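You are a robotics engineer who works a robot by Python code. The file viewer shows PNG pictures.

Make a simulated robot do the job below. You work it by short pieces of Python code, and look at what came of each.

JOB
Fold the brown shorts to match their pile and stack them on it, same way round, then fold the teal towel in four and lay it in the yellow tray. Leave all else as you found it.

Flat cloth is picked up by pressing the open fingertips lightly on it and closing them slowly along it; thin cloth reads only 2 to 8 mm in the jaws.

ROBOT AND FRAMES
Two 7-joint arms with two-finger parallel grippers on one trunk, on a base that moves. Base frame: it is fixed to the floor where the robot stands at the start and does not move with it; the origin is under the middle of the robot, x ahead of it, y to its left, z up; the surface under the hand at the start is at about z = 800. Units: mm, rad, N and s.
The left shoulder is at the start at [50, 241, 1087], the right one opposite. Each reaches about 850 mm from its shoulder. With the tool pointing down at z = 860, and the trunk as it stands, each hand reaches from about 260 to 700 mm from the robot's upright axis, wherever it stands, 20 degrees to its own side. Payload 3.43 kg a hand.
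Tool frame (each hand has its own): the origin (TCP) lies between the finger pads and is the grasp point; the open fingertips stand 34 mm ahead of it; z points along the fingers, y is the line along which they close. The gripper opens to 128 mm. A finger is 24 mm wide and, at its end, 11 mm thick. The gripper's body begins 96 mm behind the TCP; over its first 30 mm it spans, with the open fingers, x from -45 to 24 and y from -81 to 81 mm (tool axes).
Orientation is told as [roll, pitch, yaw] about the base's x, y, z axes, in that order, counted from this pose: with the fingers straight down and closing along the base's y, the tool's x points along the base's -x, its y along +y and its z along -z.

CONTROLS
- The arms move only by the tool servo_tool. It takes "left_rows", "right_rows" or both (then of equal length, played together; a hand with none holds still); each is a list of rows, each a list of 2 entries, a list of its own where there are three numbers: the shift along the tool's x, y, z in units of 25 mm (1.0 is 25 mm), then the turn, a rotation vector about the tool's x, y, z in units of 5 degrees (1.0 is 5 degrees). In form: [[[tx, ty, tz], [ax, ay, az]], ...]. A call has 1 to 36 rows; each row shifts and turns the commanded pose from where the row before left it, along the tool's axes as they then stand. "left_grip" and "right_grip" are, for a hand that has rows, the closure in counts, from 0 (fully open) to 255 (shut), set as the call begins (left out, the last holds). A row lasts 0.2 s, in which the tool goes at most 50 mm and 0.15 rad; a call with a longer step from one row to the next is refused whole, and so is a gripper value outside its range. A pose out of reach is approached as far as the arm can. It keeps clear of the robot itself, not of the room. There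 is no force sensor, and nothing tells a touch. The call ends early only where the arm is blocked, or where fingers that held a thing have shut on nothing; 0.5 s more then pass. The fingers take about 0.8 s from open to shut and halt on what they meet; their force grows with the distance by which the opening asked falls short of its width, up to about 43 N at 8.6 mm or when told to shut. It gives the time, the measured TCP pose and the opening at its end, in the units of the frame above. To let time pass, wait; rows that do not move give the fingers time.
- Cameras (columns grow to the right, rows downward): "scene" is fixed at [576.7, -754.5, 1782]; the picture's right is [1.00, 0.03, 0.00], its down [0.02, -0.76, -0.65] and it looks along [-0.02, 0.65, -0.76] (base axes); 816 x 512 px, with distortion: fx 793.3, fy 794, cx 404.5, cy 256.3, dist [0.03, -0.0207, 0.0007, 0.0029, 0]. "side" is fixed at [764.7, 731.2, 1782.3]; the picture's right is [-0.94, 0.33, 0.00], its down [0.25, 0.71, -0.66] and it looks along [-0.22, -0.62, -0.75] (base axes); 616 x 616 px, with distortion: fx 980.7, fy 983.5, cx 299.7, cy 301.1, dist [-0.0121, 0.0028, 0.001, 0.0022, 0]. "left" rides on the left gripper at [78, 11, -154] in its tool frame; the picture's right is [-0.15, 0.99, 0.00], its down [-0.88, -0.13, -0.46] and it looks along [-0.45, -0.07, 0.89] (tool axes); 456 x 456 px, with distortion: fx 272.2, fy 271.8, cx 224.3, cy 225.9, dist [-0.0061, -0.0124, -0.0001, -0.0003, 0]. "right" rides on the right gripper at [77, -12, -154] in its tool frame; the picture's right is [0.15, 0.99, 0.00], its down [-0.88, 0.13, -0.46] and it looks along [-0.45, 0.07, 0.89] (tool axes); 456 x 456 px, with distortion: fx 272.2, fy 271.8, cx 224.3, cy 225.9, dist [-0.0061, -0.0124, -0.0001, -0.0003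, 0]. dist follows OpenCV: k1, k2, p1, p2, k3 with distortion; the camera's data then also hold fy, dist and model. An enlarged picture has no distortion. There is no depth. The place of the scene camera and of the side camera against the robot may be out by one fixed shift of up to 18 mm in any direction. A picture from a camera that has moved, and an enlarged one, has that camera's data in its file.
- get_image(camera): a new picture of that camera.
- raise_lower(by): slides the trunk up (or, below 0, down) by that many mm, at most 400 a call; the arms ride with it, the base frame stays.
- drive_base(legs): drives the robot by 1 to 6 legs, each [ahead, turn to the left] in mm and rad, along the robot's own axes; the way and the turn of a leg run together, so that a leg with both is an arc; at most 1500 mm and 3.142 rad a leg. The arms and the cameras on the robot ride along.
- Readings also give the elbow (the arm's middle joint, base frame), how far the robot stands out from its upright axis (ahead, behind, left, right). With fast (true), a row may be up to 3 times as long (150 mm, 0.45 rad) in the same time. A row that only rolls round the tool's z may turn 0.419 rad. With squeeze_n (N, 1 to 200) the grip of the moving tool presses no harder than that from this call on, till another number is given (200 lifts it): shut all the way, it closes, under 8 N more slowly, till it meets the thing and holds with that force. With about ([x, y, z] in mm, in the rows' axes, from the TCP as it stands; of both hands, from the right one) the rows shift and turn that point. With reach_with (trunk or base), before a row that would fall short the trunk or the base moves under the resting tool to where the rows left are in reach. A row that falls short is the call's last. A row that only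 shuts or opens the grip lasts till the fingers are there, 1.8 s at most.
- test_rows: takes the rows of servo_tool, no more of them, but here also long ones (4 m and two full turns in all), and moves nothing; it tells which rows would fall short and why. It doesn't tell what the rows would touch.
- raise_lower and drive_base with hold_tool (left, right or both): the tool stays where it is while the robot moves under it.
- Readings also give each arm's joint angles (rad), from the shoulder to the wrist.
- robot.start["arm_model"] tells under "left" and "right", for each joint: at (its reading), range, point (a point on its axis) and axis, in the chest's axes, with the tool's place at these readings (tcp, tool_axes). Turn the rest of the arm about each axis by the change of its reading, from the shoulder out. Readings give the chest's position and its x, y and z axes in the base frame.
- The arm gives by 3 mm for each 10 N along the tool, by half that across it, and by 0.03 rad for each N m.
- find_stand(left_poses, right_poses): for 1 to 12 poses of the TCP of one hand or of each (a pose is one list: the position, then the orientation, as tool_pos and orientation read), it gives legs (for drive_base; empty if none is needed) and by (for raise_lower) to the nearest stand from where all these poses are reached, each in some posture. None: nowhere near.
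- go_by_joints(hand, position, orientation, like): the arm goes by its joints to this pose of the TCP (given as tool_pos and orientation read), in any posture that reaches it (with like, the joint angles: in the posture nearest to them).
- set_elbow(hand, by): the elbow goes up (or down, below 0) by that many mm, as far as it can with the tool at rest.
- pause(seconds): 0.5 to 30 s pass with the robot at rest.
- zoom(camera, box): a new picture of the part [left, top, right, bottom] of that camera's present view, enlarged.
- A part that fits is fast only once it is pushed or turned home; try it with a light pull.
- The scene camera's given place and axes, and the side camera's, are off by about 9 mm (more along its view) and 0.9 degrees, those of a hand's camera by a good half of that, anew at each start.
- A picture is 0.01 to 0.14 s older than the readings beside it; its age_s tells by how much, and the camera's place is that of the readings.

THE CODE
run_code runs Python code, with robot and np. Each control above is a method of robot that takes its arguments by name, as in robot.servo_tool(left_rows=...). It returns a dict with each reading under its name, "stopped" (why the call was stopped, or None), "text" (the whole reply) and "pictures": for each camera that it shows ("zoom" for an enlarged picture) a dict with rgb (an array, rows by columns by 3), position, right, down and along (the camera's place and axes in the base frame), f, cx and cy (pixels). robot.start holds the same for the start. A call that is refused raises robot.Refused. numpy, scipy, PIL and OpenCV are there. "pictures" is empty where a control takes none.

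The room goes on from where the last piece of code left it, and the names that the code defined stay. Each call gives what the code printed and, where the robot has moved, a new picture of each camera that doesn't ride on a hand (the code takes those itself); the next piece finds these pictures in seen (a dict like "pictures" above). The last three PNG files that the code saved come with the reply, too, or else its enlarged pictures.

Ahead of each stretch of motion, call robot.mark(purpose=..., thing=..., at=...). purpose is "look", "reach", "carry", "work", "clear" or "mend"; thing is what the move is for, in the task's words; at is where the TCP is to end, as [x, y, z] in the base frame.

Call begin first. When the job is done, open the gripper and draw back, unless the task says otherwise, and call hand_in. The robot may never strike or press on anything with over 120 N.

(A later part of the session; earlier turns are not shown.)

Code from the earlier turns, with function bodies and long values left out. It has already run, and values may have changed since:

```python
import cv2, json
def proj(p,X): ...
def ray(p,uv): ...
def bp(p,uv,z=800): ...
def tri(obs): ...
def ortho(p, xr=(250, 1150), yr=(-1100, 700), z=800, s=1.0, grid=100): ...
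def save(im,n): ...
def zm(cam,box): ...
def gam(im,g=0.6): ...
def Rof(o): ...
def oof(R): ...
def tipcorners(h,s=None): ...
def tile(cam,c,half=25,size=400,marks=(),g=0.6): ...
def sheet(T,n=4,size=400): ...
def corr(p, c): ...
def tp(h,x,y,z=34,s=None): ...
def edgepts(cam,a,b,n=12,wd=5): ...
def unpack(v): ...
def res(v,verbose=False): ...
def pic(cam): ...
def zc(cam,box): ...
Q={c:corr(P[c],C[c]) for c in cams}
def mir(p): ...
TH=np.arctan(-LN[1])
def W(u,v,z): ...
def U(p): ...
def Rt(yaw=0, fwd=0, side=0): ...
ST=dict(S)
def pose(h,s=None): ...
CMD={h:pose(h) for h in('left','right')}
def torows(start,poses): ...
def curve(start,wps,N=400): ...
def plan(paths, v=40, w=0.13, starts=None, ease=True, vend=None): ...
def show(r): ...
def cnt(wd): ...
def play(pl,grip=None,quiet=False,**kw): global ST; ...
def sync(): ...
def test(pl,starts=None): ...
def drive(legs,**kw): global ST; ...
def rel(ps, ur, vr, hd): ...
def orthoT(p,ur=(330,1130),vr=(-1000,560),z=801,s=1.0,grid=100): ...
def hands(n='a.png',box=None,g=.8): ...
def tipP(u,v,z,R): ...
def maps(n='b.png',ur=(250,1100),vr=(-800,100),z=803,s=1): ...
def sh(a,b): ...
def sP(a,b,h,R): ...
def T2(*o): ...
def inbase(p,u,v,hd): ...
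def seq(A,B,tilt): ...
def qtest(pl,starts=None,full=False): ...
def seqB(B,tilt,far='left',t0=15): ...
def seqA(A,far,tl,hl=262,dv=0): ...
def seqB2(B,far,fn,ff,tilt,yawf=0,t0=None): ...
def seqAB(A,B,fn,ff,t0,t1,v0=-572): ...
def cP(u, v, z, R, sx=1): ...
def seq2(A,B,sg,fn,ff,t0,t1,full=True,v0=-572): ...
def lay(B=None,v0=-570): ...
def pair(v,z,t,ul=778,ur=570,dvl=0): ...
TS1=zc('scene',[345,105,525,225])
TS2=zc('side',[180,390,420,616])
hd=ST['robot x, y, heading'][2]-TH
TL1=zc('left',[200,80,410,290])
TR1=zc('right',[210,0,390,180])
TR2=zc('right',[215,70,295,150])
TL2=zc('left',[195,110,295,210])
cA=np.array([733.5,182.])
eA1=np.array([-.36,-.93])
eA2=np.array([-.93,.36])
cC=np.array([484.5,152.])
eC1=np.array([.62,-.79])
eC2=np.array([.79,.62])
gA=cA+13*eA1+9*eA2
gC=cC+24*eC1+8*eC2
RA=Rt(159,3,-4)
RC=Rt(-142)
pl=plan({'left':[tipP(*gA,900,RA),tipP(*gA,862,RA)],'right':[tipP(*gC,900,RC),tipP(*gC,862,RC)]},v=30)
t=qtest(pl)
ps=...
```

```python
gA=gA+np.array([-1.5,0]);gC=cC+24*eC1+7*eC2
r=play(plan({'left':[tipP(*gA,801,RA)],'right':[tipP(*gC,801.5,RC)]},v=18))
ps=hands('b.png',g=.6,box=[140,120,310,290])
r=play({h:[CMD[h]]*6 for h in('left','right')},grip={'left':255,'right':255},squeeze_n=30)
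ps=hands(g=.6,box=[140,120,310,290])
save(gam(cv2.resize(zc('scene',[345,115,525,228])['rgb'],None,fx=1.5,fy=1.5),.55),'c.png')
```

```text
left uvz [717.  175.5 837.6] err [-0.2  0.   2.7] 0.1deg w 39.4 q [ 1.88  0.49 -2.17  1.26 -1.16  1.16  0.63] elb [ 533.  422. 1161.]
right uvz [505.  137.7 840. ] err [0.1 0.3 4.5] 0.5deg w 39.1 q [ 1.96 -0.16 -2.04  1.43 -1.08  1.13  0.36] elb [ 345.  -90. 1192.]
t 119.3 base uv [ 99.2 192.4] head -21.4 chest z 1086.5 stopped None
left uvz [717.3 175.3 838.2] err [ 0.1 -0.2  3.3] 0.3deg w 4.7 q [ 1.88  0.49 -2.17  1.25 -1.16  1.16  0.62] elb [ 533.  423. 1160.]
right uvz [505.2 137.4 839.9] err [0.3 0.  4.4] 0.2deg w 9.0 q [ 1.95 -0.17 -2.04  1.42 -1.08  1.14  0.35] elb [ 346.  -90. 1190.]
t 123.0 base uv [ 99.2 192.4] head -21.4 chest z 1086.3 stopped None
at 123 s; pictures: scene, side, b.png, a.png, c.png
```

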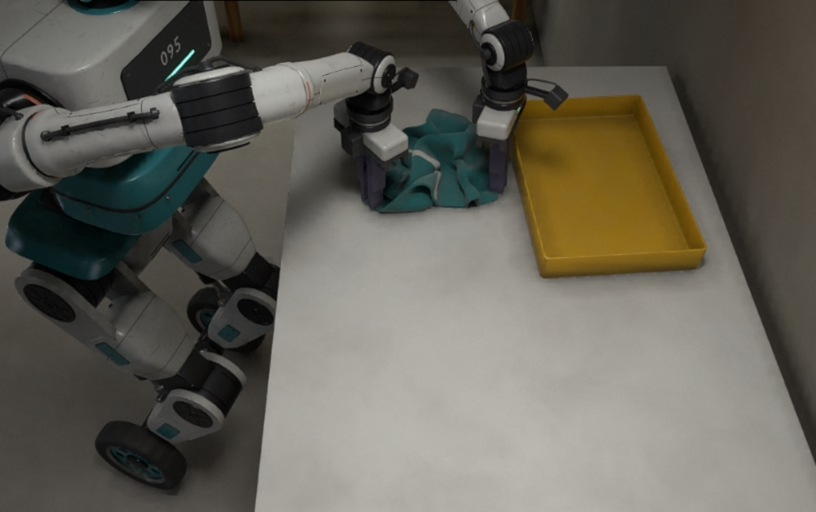

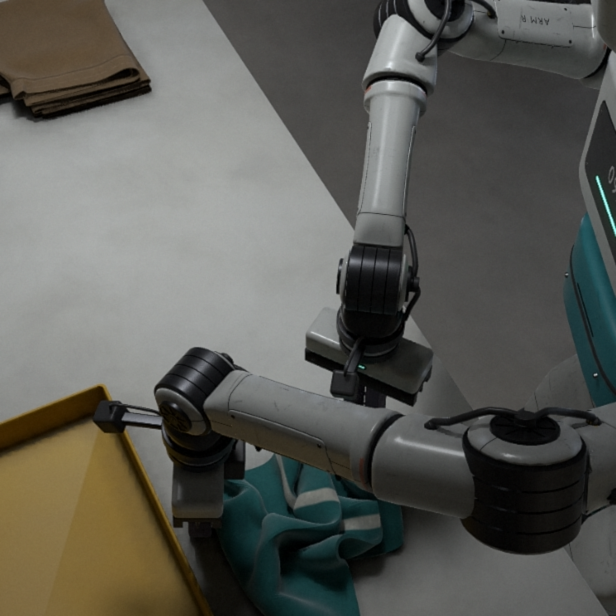

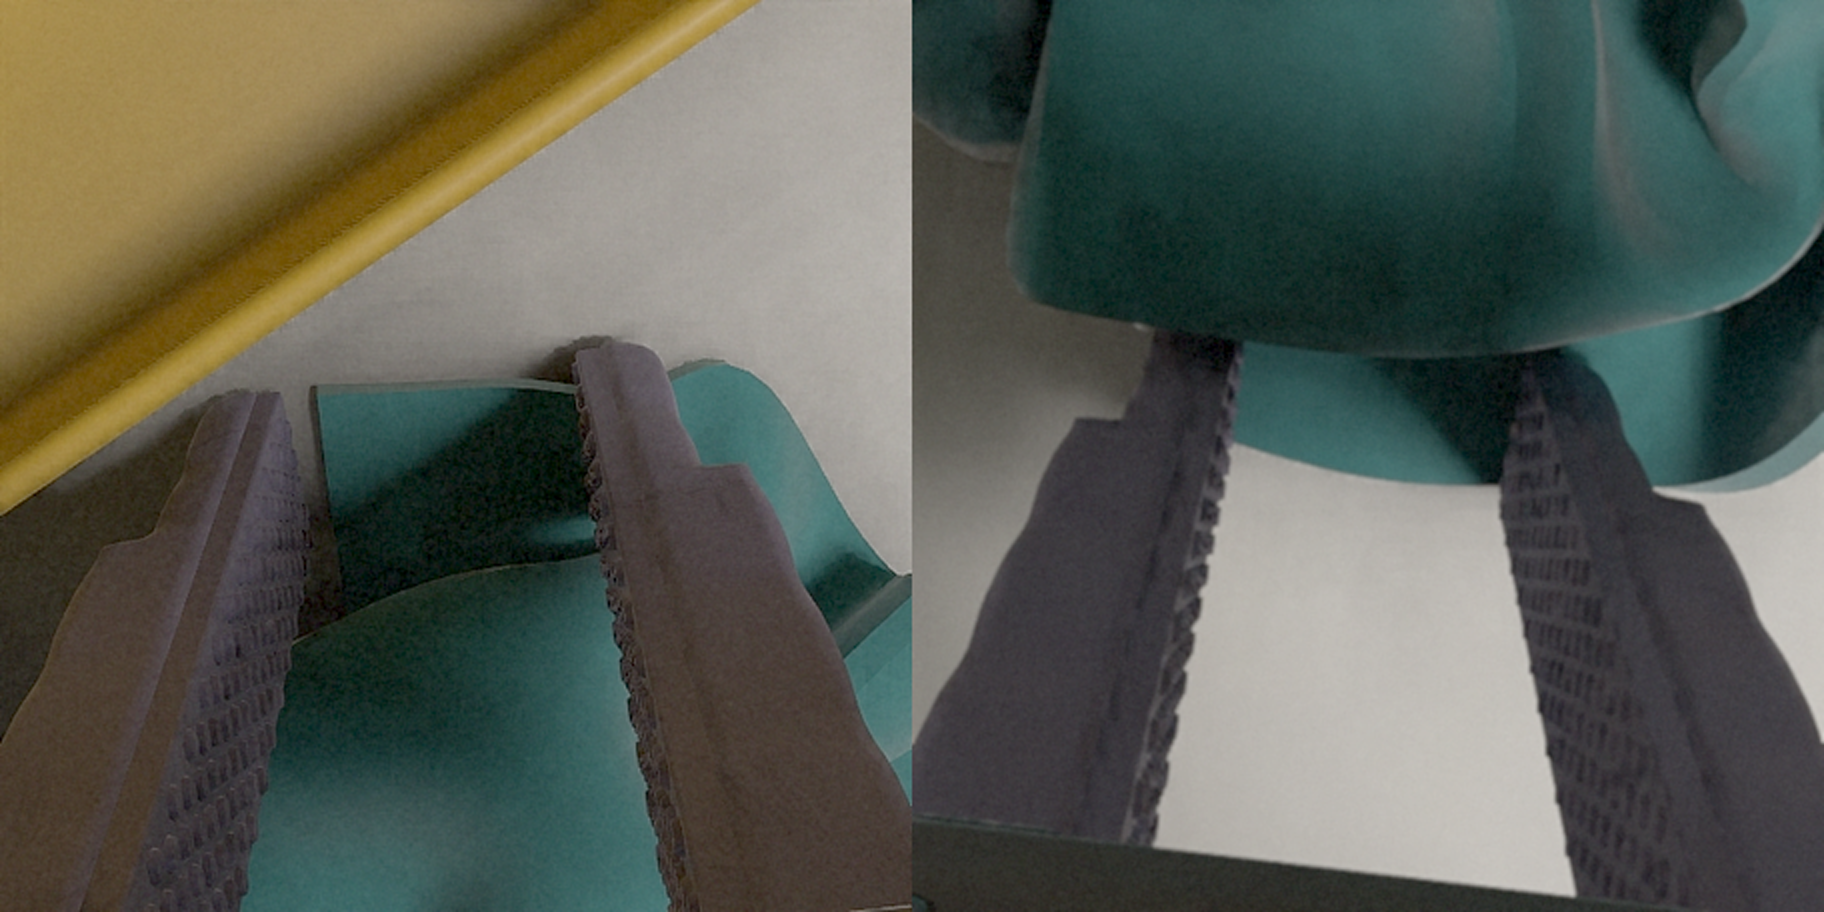

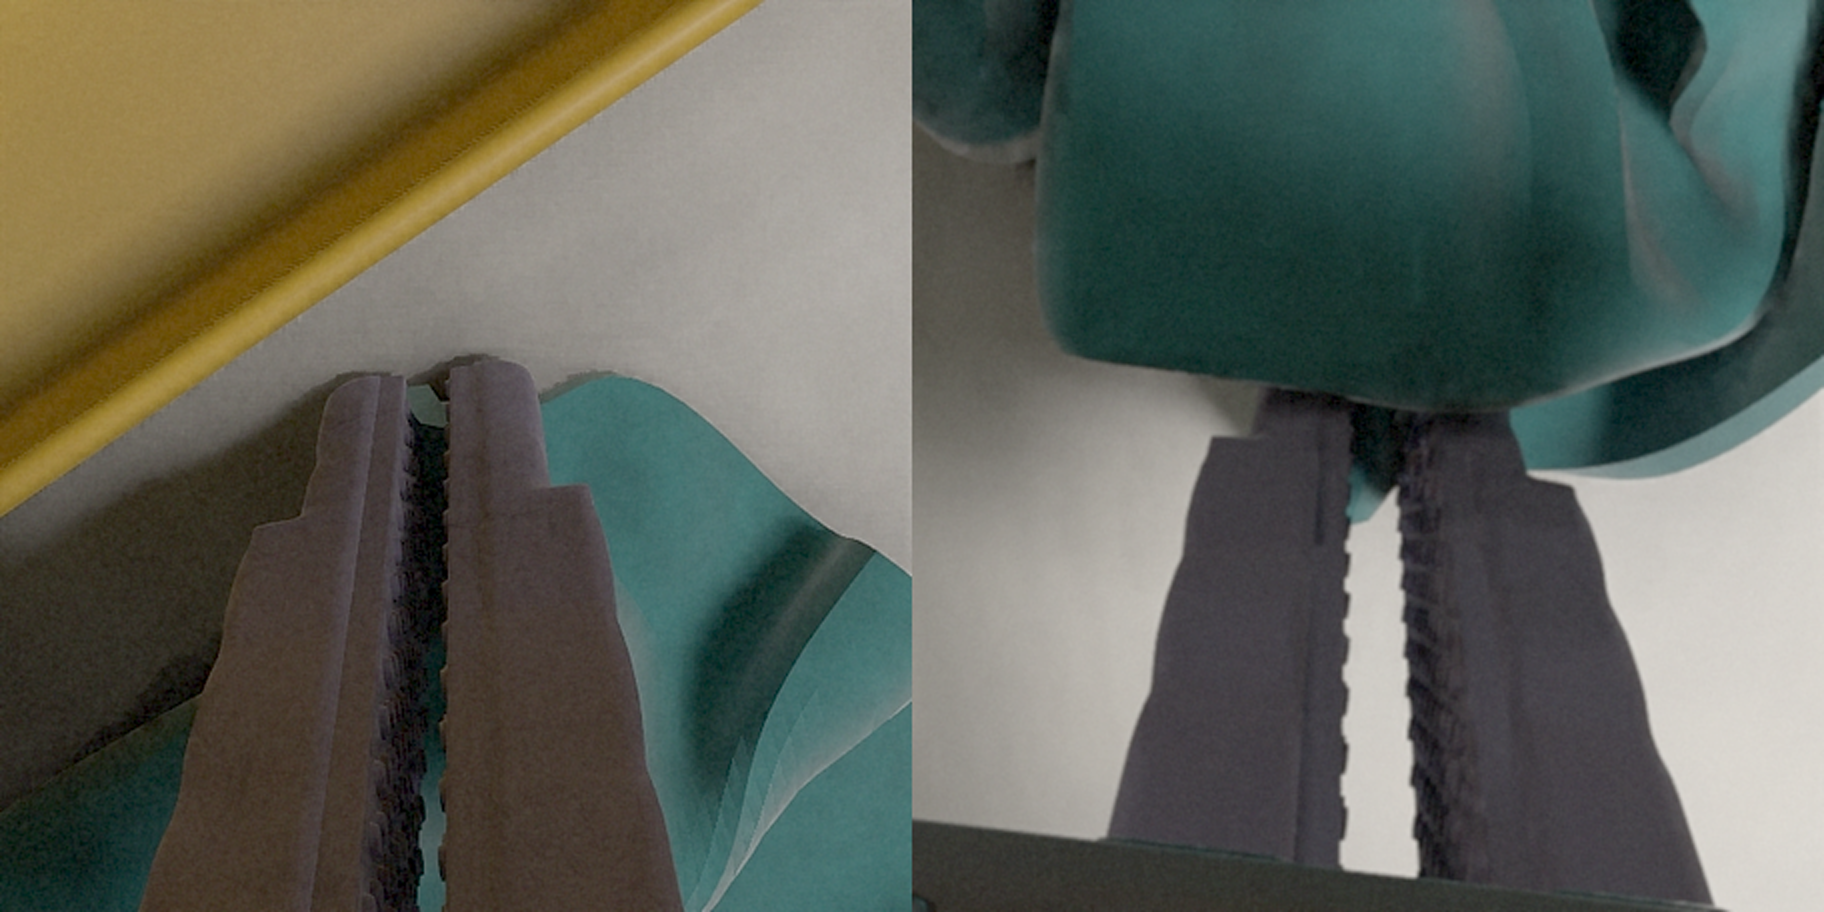

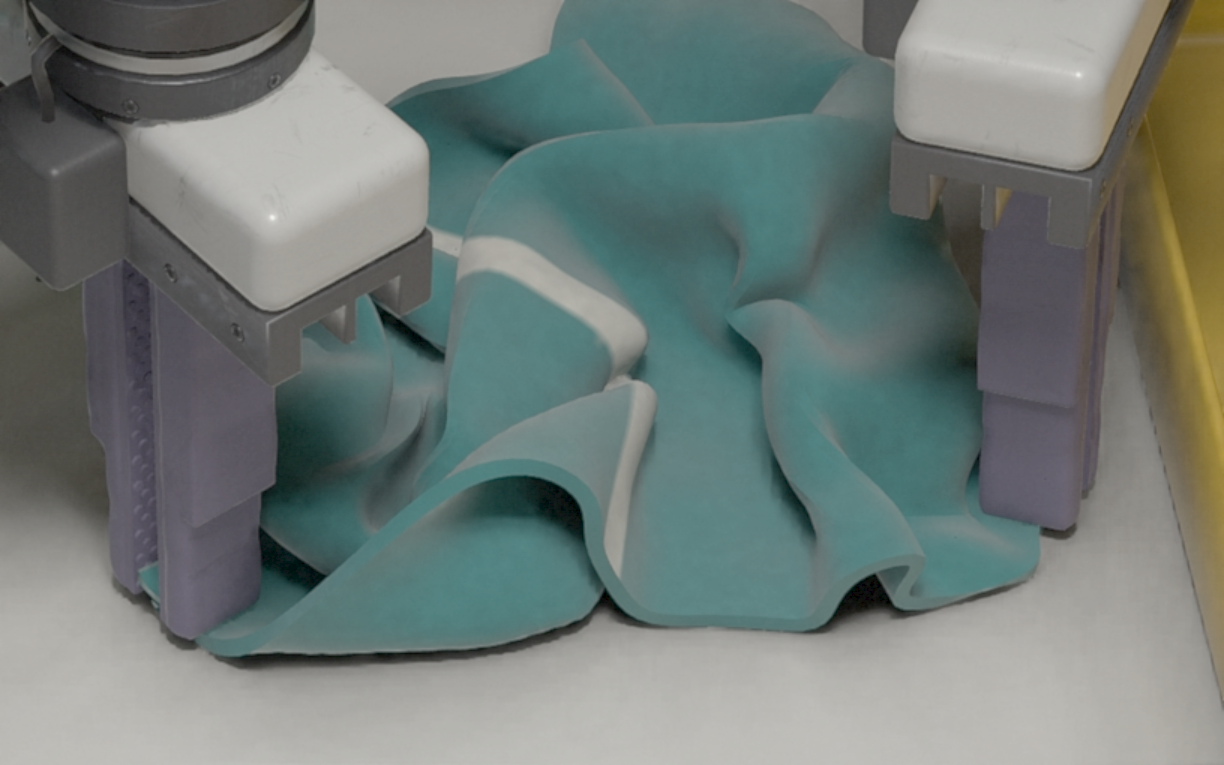

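```python
robot.mark(purpose='work',thing='teal towel',at=W(580,320,1130).tolist())
pl=plan({'left':[tipP(706,186,885,Rt(161,6,-2)),tipP(655,262,1000,Rt(170,20)),tipP(610,315,1100,Rt(178,32))],
         'right':[tipP(500,122,885,Rt(-128,2)),tipP(530,55,1000,Rt(-72,15)),tipP(585,15,1100,Rt(-14,32))]},v=36)
t=qtest(pl);print(t)
if t=='OK':
    r=play(pl,squeeze_n=200);ps=hands(g=.65)
```

```text
OK
left uvz [ 591.5  315.4 1129.2] err [-0.4  0.4  0.4] 0.2deg w 4.0 q [ 2.68  0.99 -1.96  2.06 -1.36  1.68  1.28] elb [ 407.  598. 1248.]
right uvz [ 566.9   15.3 1129.2] err [-0.   0.3  0.4] 0.3deg w 6.5 q [ 2.23  0.31 -1.61  1.57 -1.39  1.39 -1.97] elb [ 250. -208. 1269.]
t 127.5 base uv [ 99.2 192.4] head -21.4 chest z 1085.7 stopped None
at 128 s; pictures: scene, side, a.png
```

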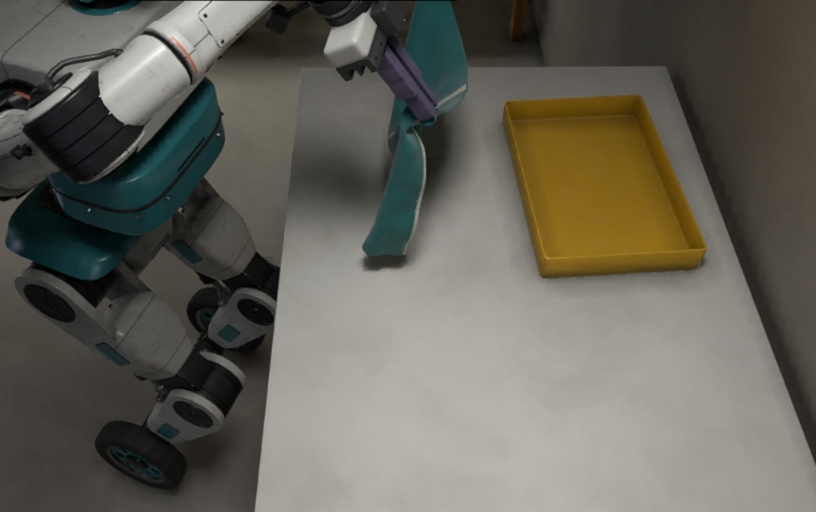

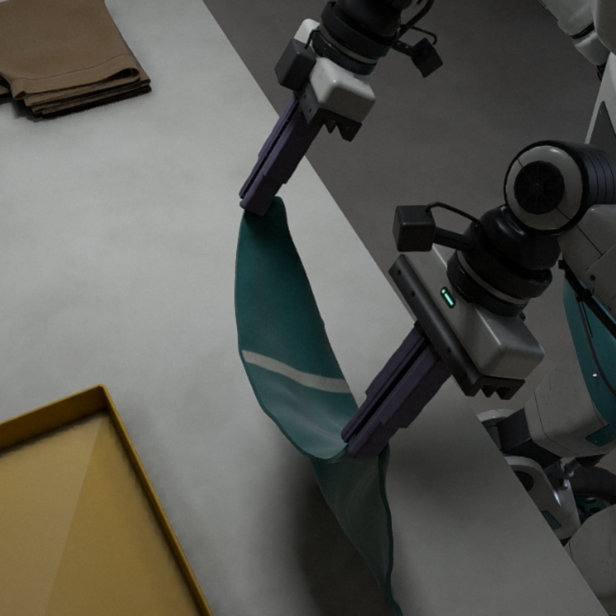

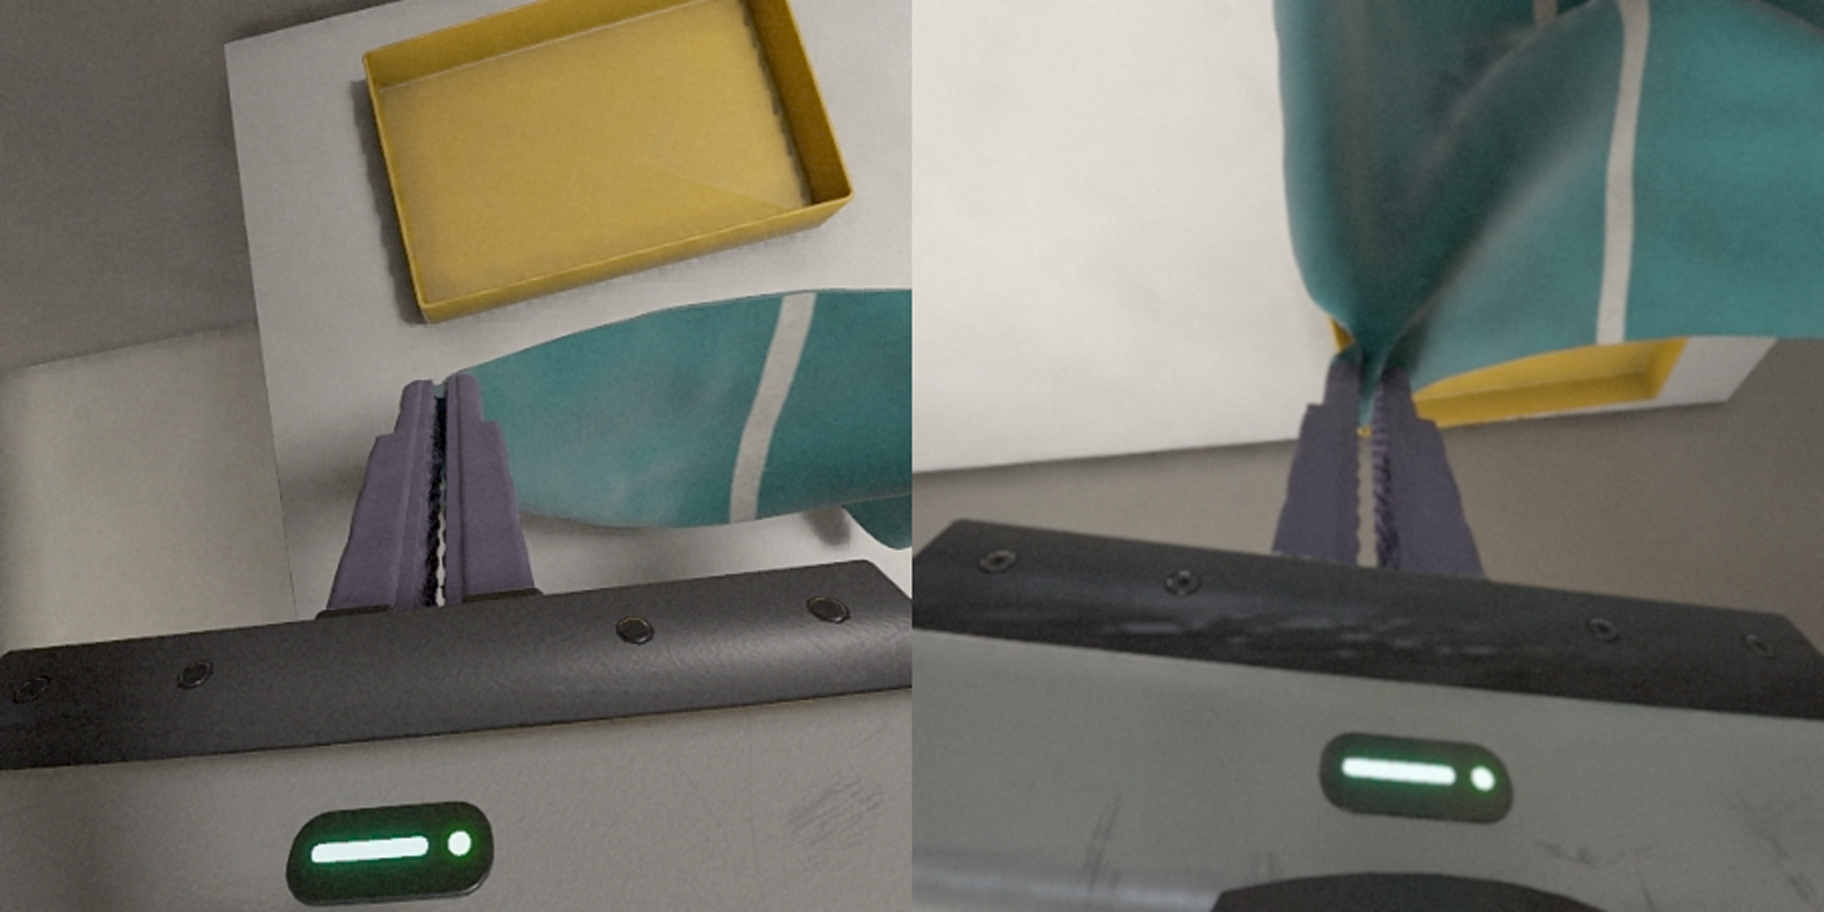

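```python
Z1=zc('scene',[300,60,520,270]);Z2=zc('side',[190,170,470,450]);Z3=zc('side',[250,396,470,616]);Z4=zc('scene',[385,85,465,150])
print(Z1['rgb'].shape,Z4['rgb'].shape)
save(gam(np.hstack([cv2.resize(Z1['rgb'],None,fx=1.6,fy=1.6),cv2.resize(Z4['rgb'],None,fx=1.6,fy=1.6)[:,200:900]]),.55),'a.png')
save(gam(cv2.resize(np.hstack([Z2['rgb'],Z3['rgb']]),None,fx=1.5,fy=1.5),.5),'b.png')
save(gam(cv2.resize(zc('right',[150,130,300,280])['rgb'],None,fx=2,fy=2),.5),'c.png')
```

```text
(510, 816, 3) (510, 816, 3)
at 131 s; pictures: b.png, c.png
```

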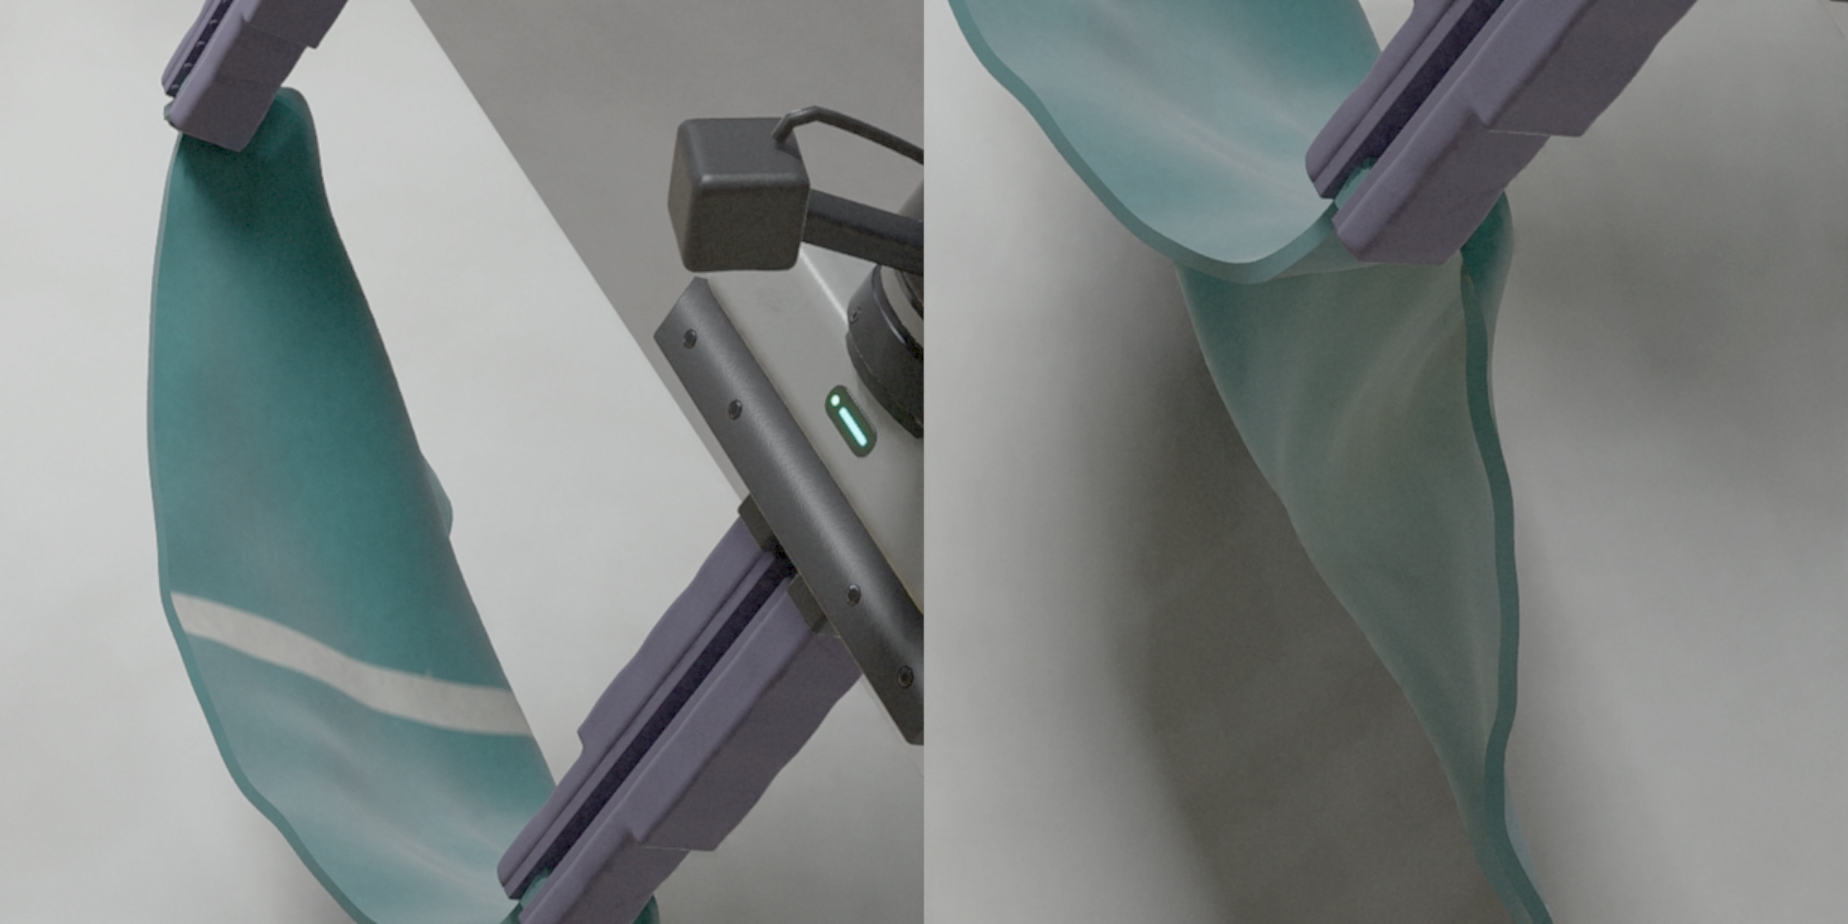

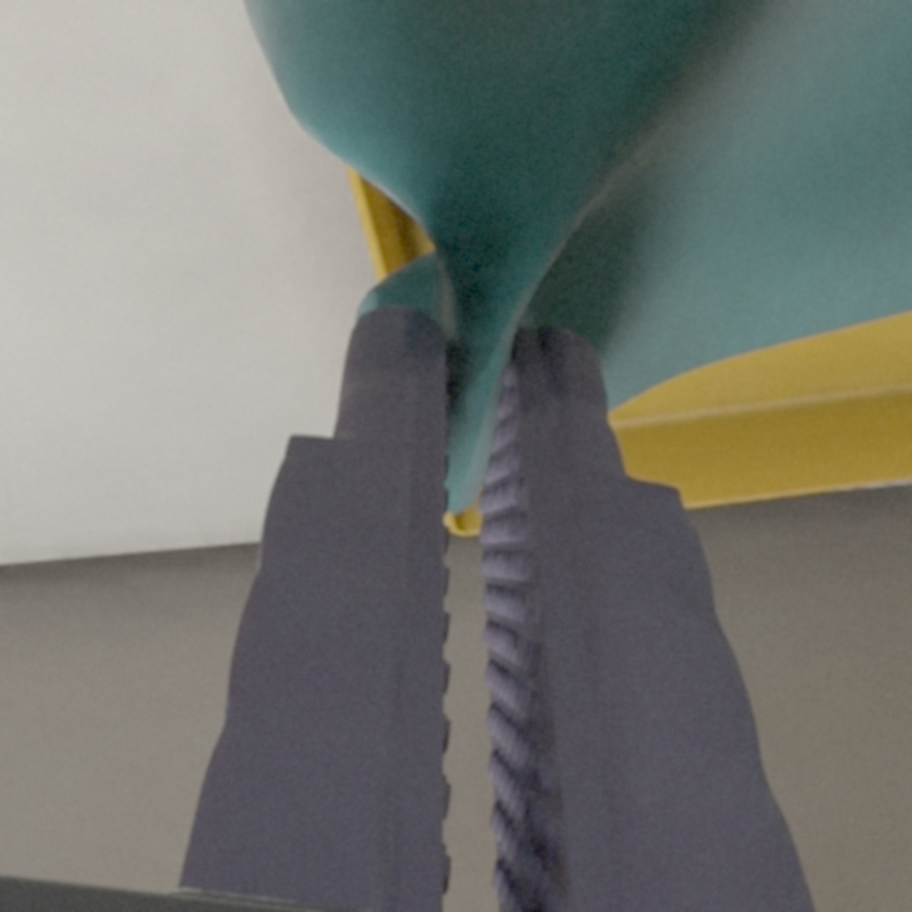

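```python
Z1=zc('scene',[290,90,530,270]);Z4=zc('scene',[370,85,480,154]);Z5=zc('scene',[330,0,530,125])
save(gam(np.vstack([np.hstack([Z1['rgb'],Z4['rgb']]),np.hstack([Z5['rgb'],Z5['rgb']*0])]),.55),'a.png')
ps=hands('b.png',g=.5)
print('stripe end',T2((ps[0],(798/2,293/2)),(ps[1],((1610-912)/2,343/2)),(Z2,(172/1.5,612/1.5))))
```

```text
stripe end (array([ 646. ,  144.6, 1035.4]), array([3.2, 2. , 1.2]))
at 131 s; pictures: a.png, b.png
```

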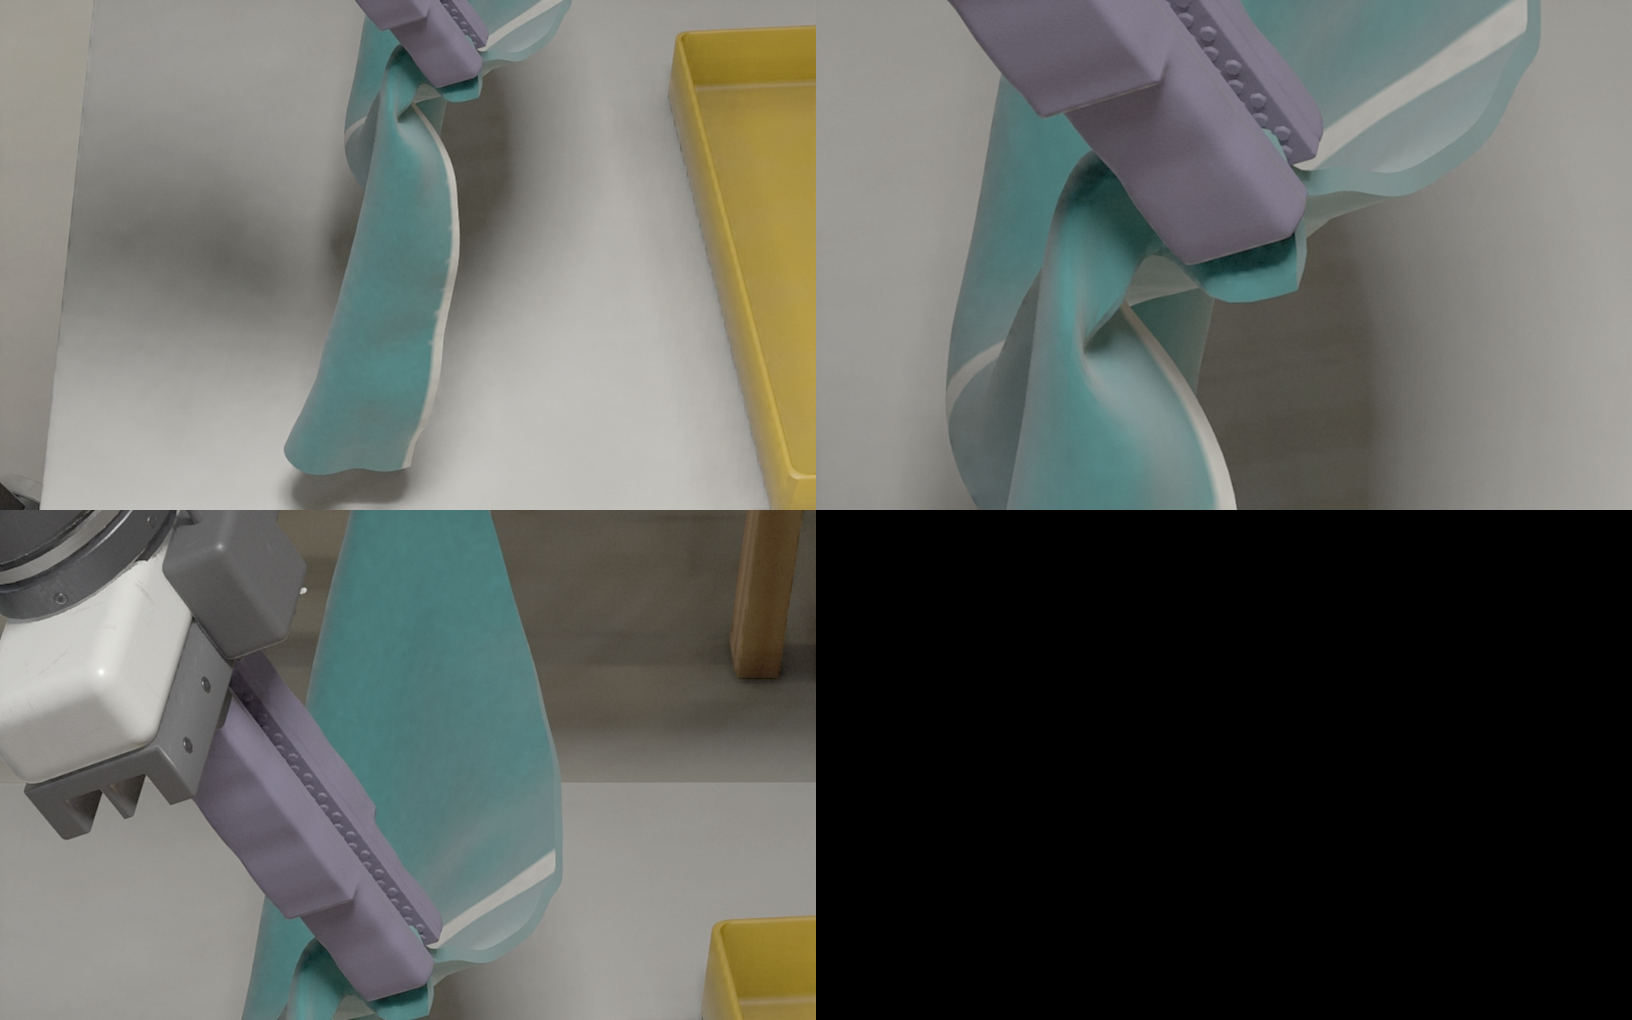

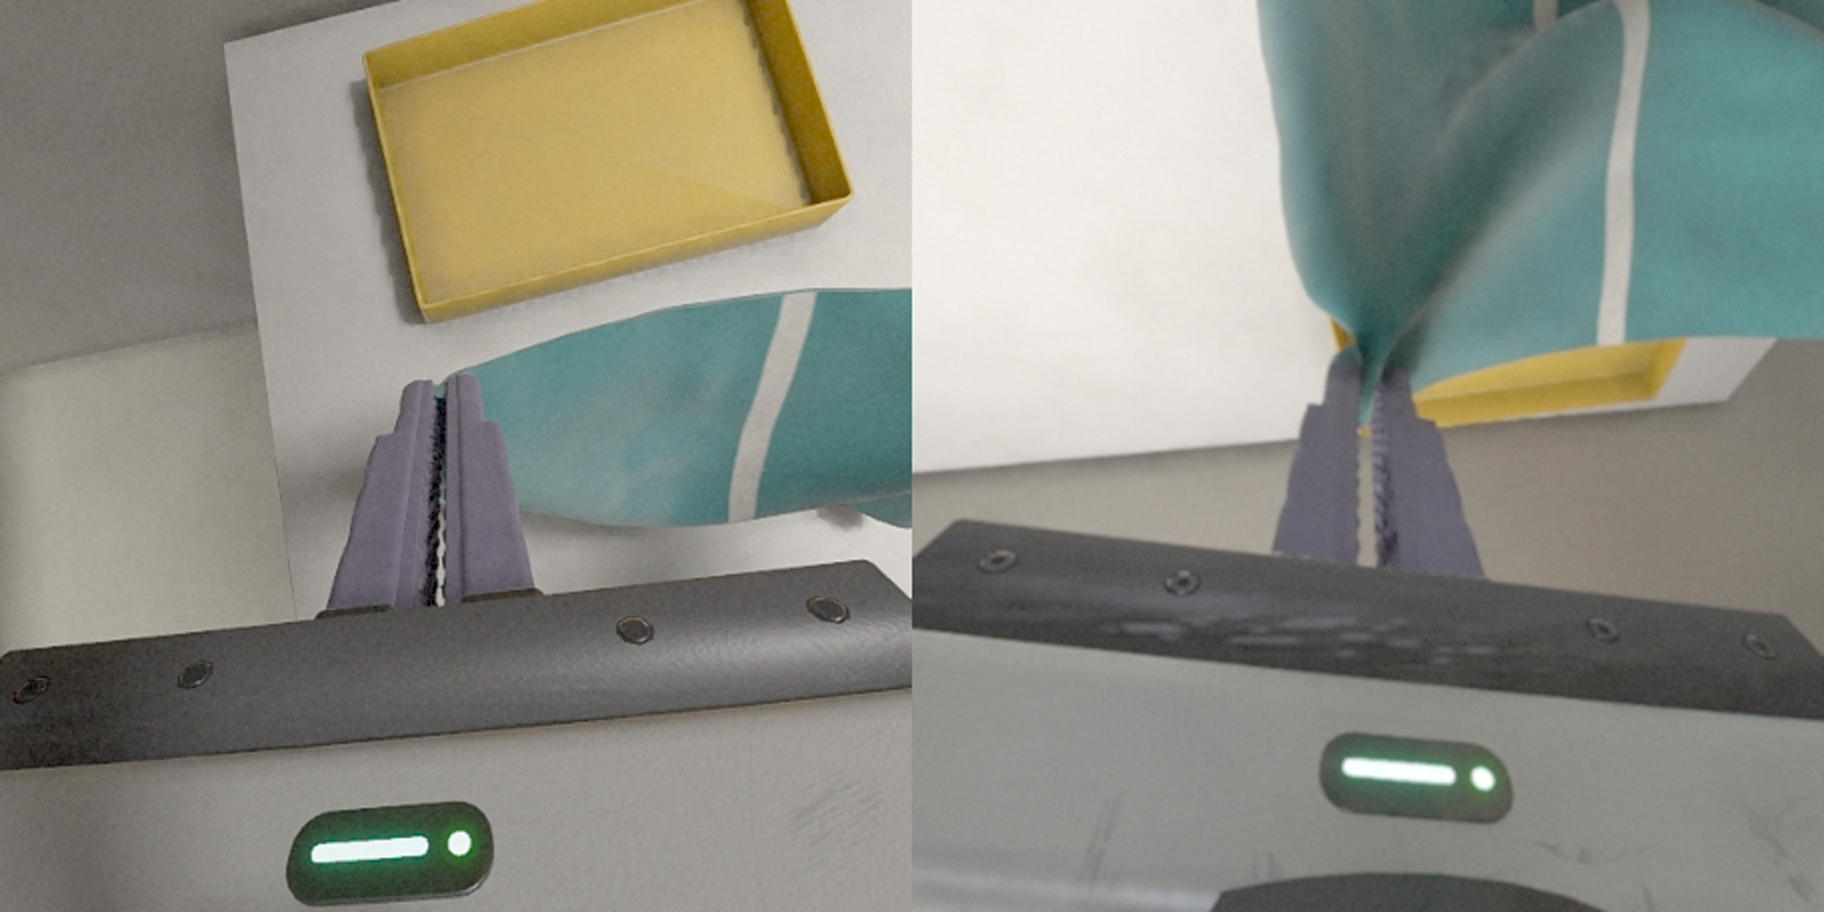

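```python
pl=plan({'left':[tipP(625,355,1112,Rt(180,38))],'right':[tipP(625,5,1112,Rt(-4,38))]},v=20)
t=qtest(pl);print(t)
if t=='OK':
    r=play(pl);robot.pause(seconds=0.5) if False else None
    ps=hands('b.png',g=.55)
    Z1=zc('scene',[290,60,580,280]);Z2=zc('side',[170,170,616,616])
    save(gam(np.hstack([cv2.resize(Z1['rgb'],(985,616)),Z2['rgb']]),.55),'a.png')
```

```text
OK
left uvz [ 603.5  356.  1138.6] err [-0.6  1.  -0.2] 0.2deg w 4.0 q [ 2.67  1.14 -1.91  2.12 -1.49  1.74  1.24] elb [ 399.  628. 1213.]
right uvz [ 604.1    5.3 1139.6] err [0.1 0.3 0.8] 0.2deg w 6.5 q [ 2.2   0.3  -1.61  1.51 -1.49  1.31 -2.18] elb [ 256. -208. 1261.]
t 132.6 base uv [ 99.2 192.4] head -21.4 chest z 1085.2 stopped None
at 134 s; pictures: scene, side, b.png, a.png
```

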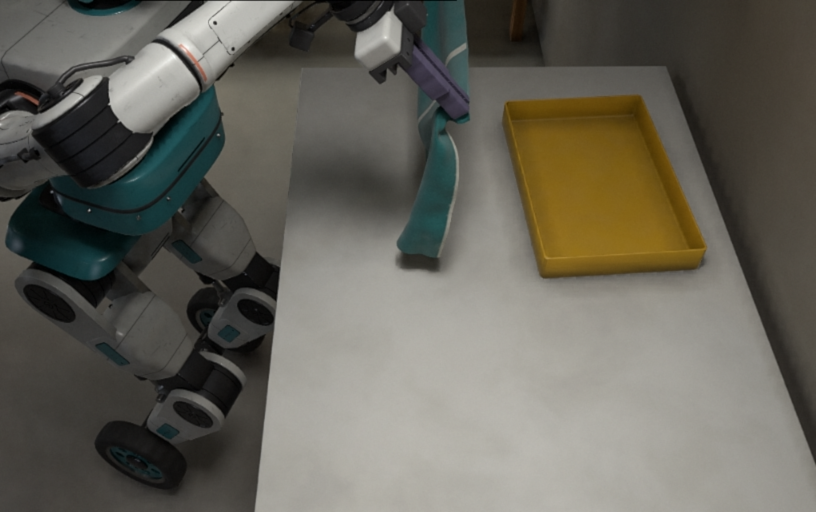

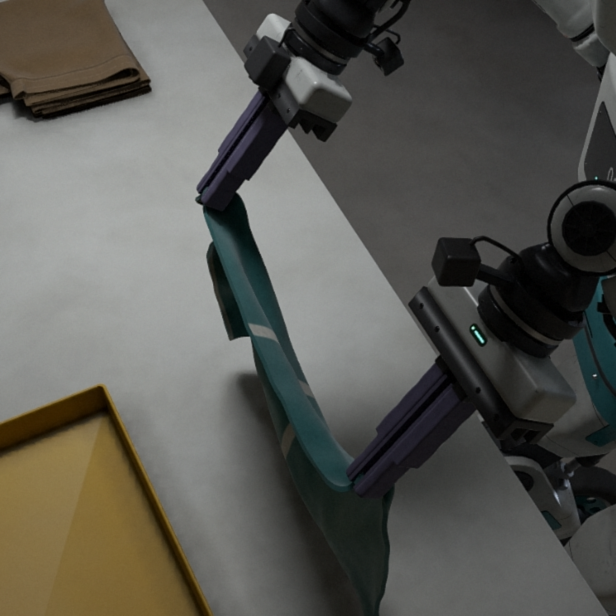

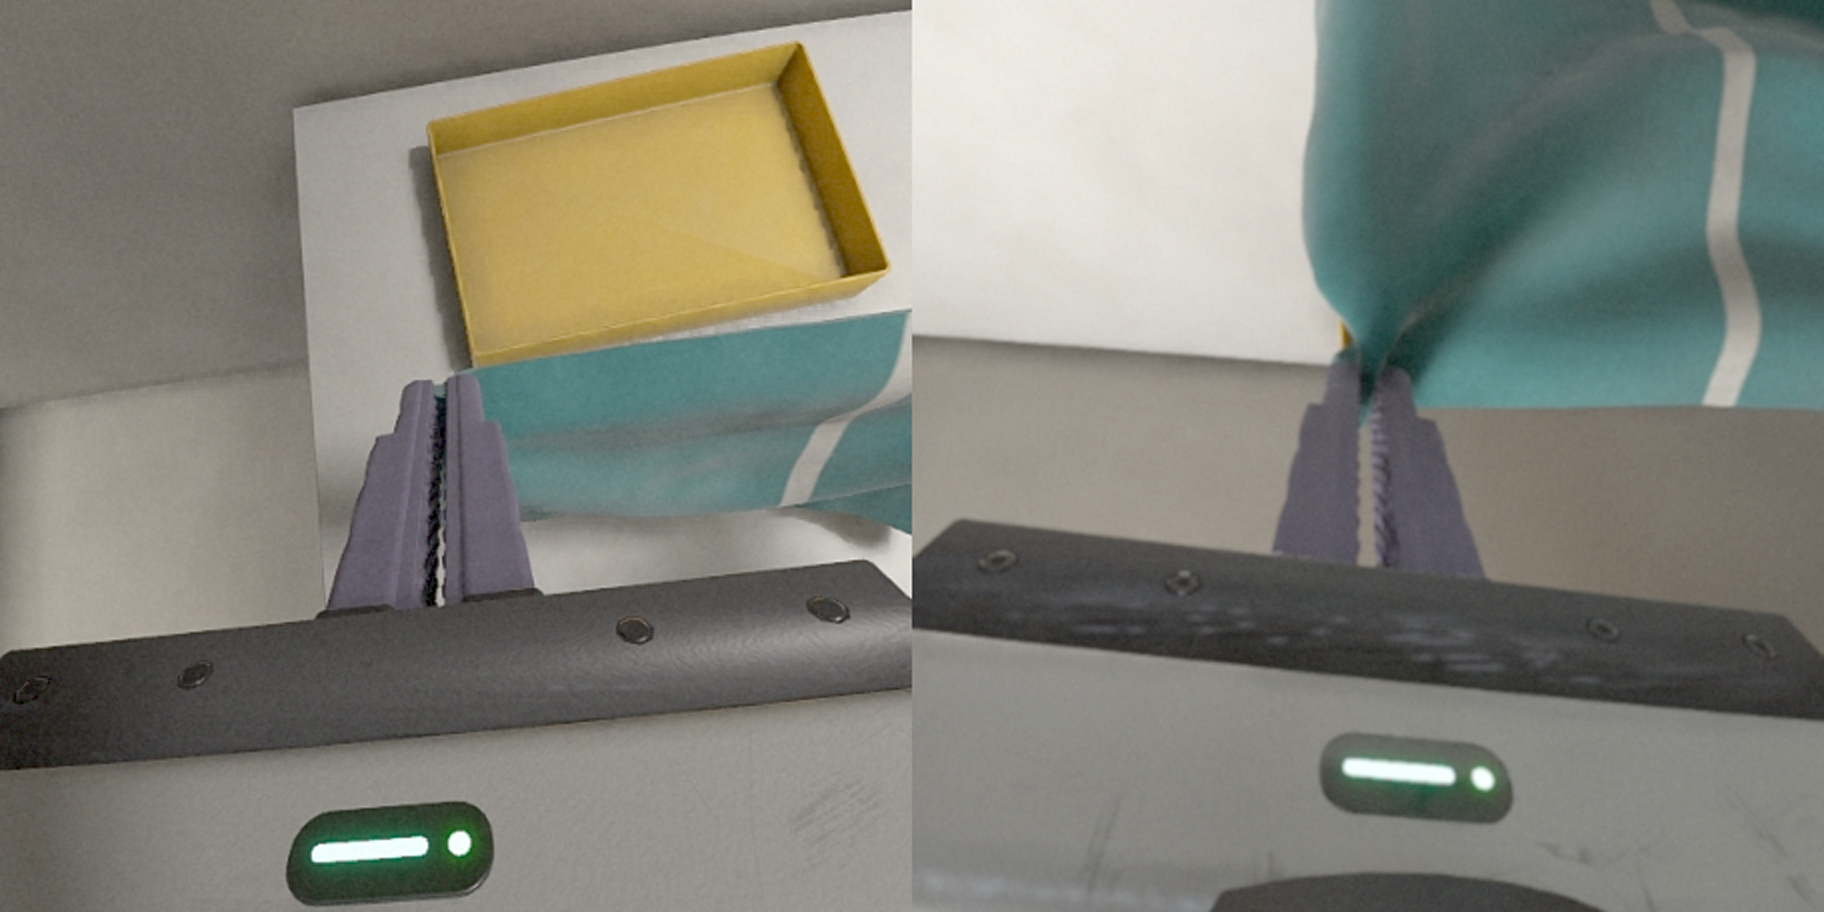

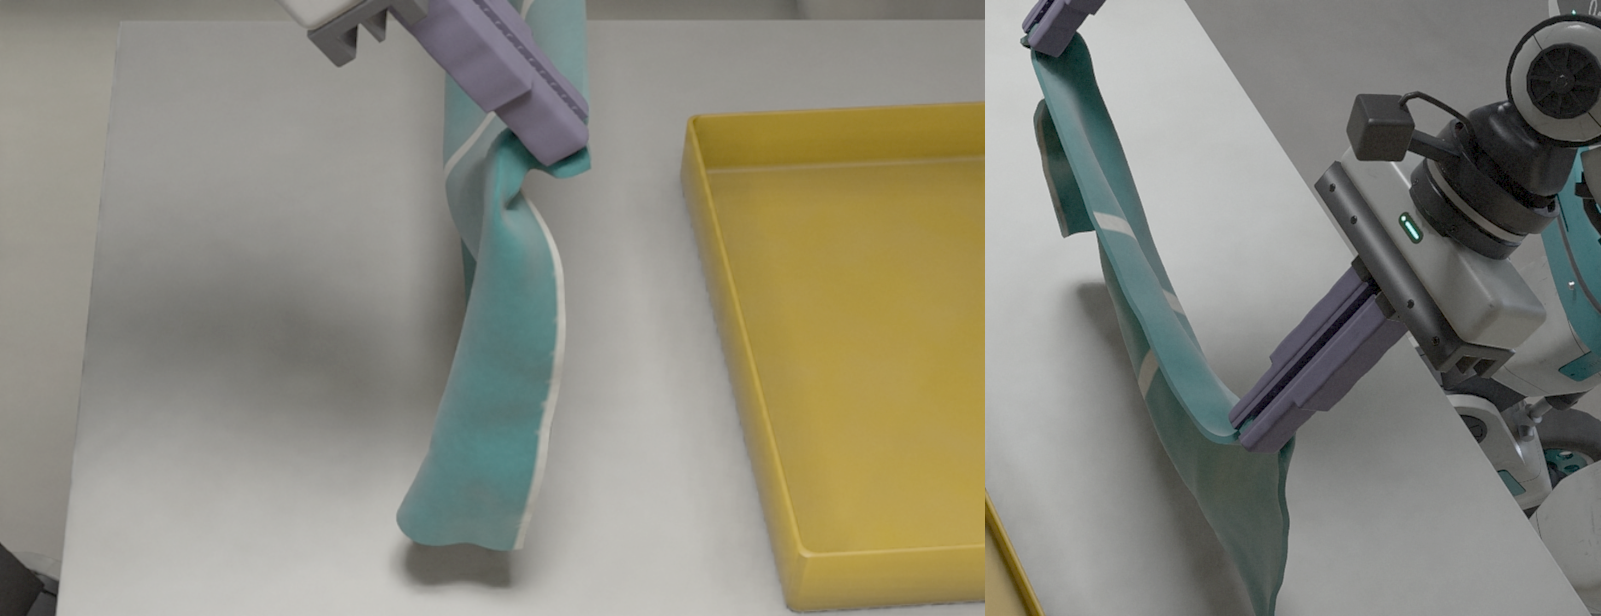

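```python
robot.mark(purpose='work',thing='teal towel',at=W(420,355,890).tolist())
drive([[0,TH-ST['robot x, y, heading'][2]]],hold_tool='both')
def tw(u,z,f,vl=356,vr=4,yr=-3,du=0): return tipP(u,vl,z,Rt(180,f)),tipP(u+du,vr,z,Rt(yr,f))
def plan2(wp,**k): return plan({'left':[w[0] for w in wp],'right':[w[1] for w in wp]},**k)
wp=[tw(740,1112,45),tw(725,1075,44),tw(600,975,30),tw(470,890,10),tw(410,865,0)]
print(qtest(plan2(wp)),qtest(plan2(wp+[tw(470,935,10),tw(580,930,10),tw(660,818,0)])))
Z1=zc('scene',[290,60,580,280]);Z2=zc('side',[170,170,616,616])
save(gam(np.hstack([cv2.resize(Z1['rgb'],(985,616)),Z2['rgb']]),.55),'a.png')
```

```text
left uvz [ 604.1  354.7 1138.7] err [0. 0. 0.] 0.0deg w 4.0 q [ 2.43  0.68 -1.83  1.84 -1.45  1.4   1.13] elb [ 316.  613. 1275.]
right uvz [ 603.8    4.5 1139.1] err [0. 0. 0.] 0.0deg w 6.5 q [ 2.33  0.77 -1.7   1.86 -1.52  1.49 -1.99] elb [ 320. -251. 1246.]
t 138.6 base uv [ 95.2 191.5] head -0.0 chest z 1086.2 stopped None
OK OK
at 139 s; pictures: scene, side, a.png
```

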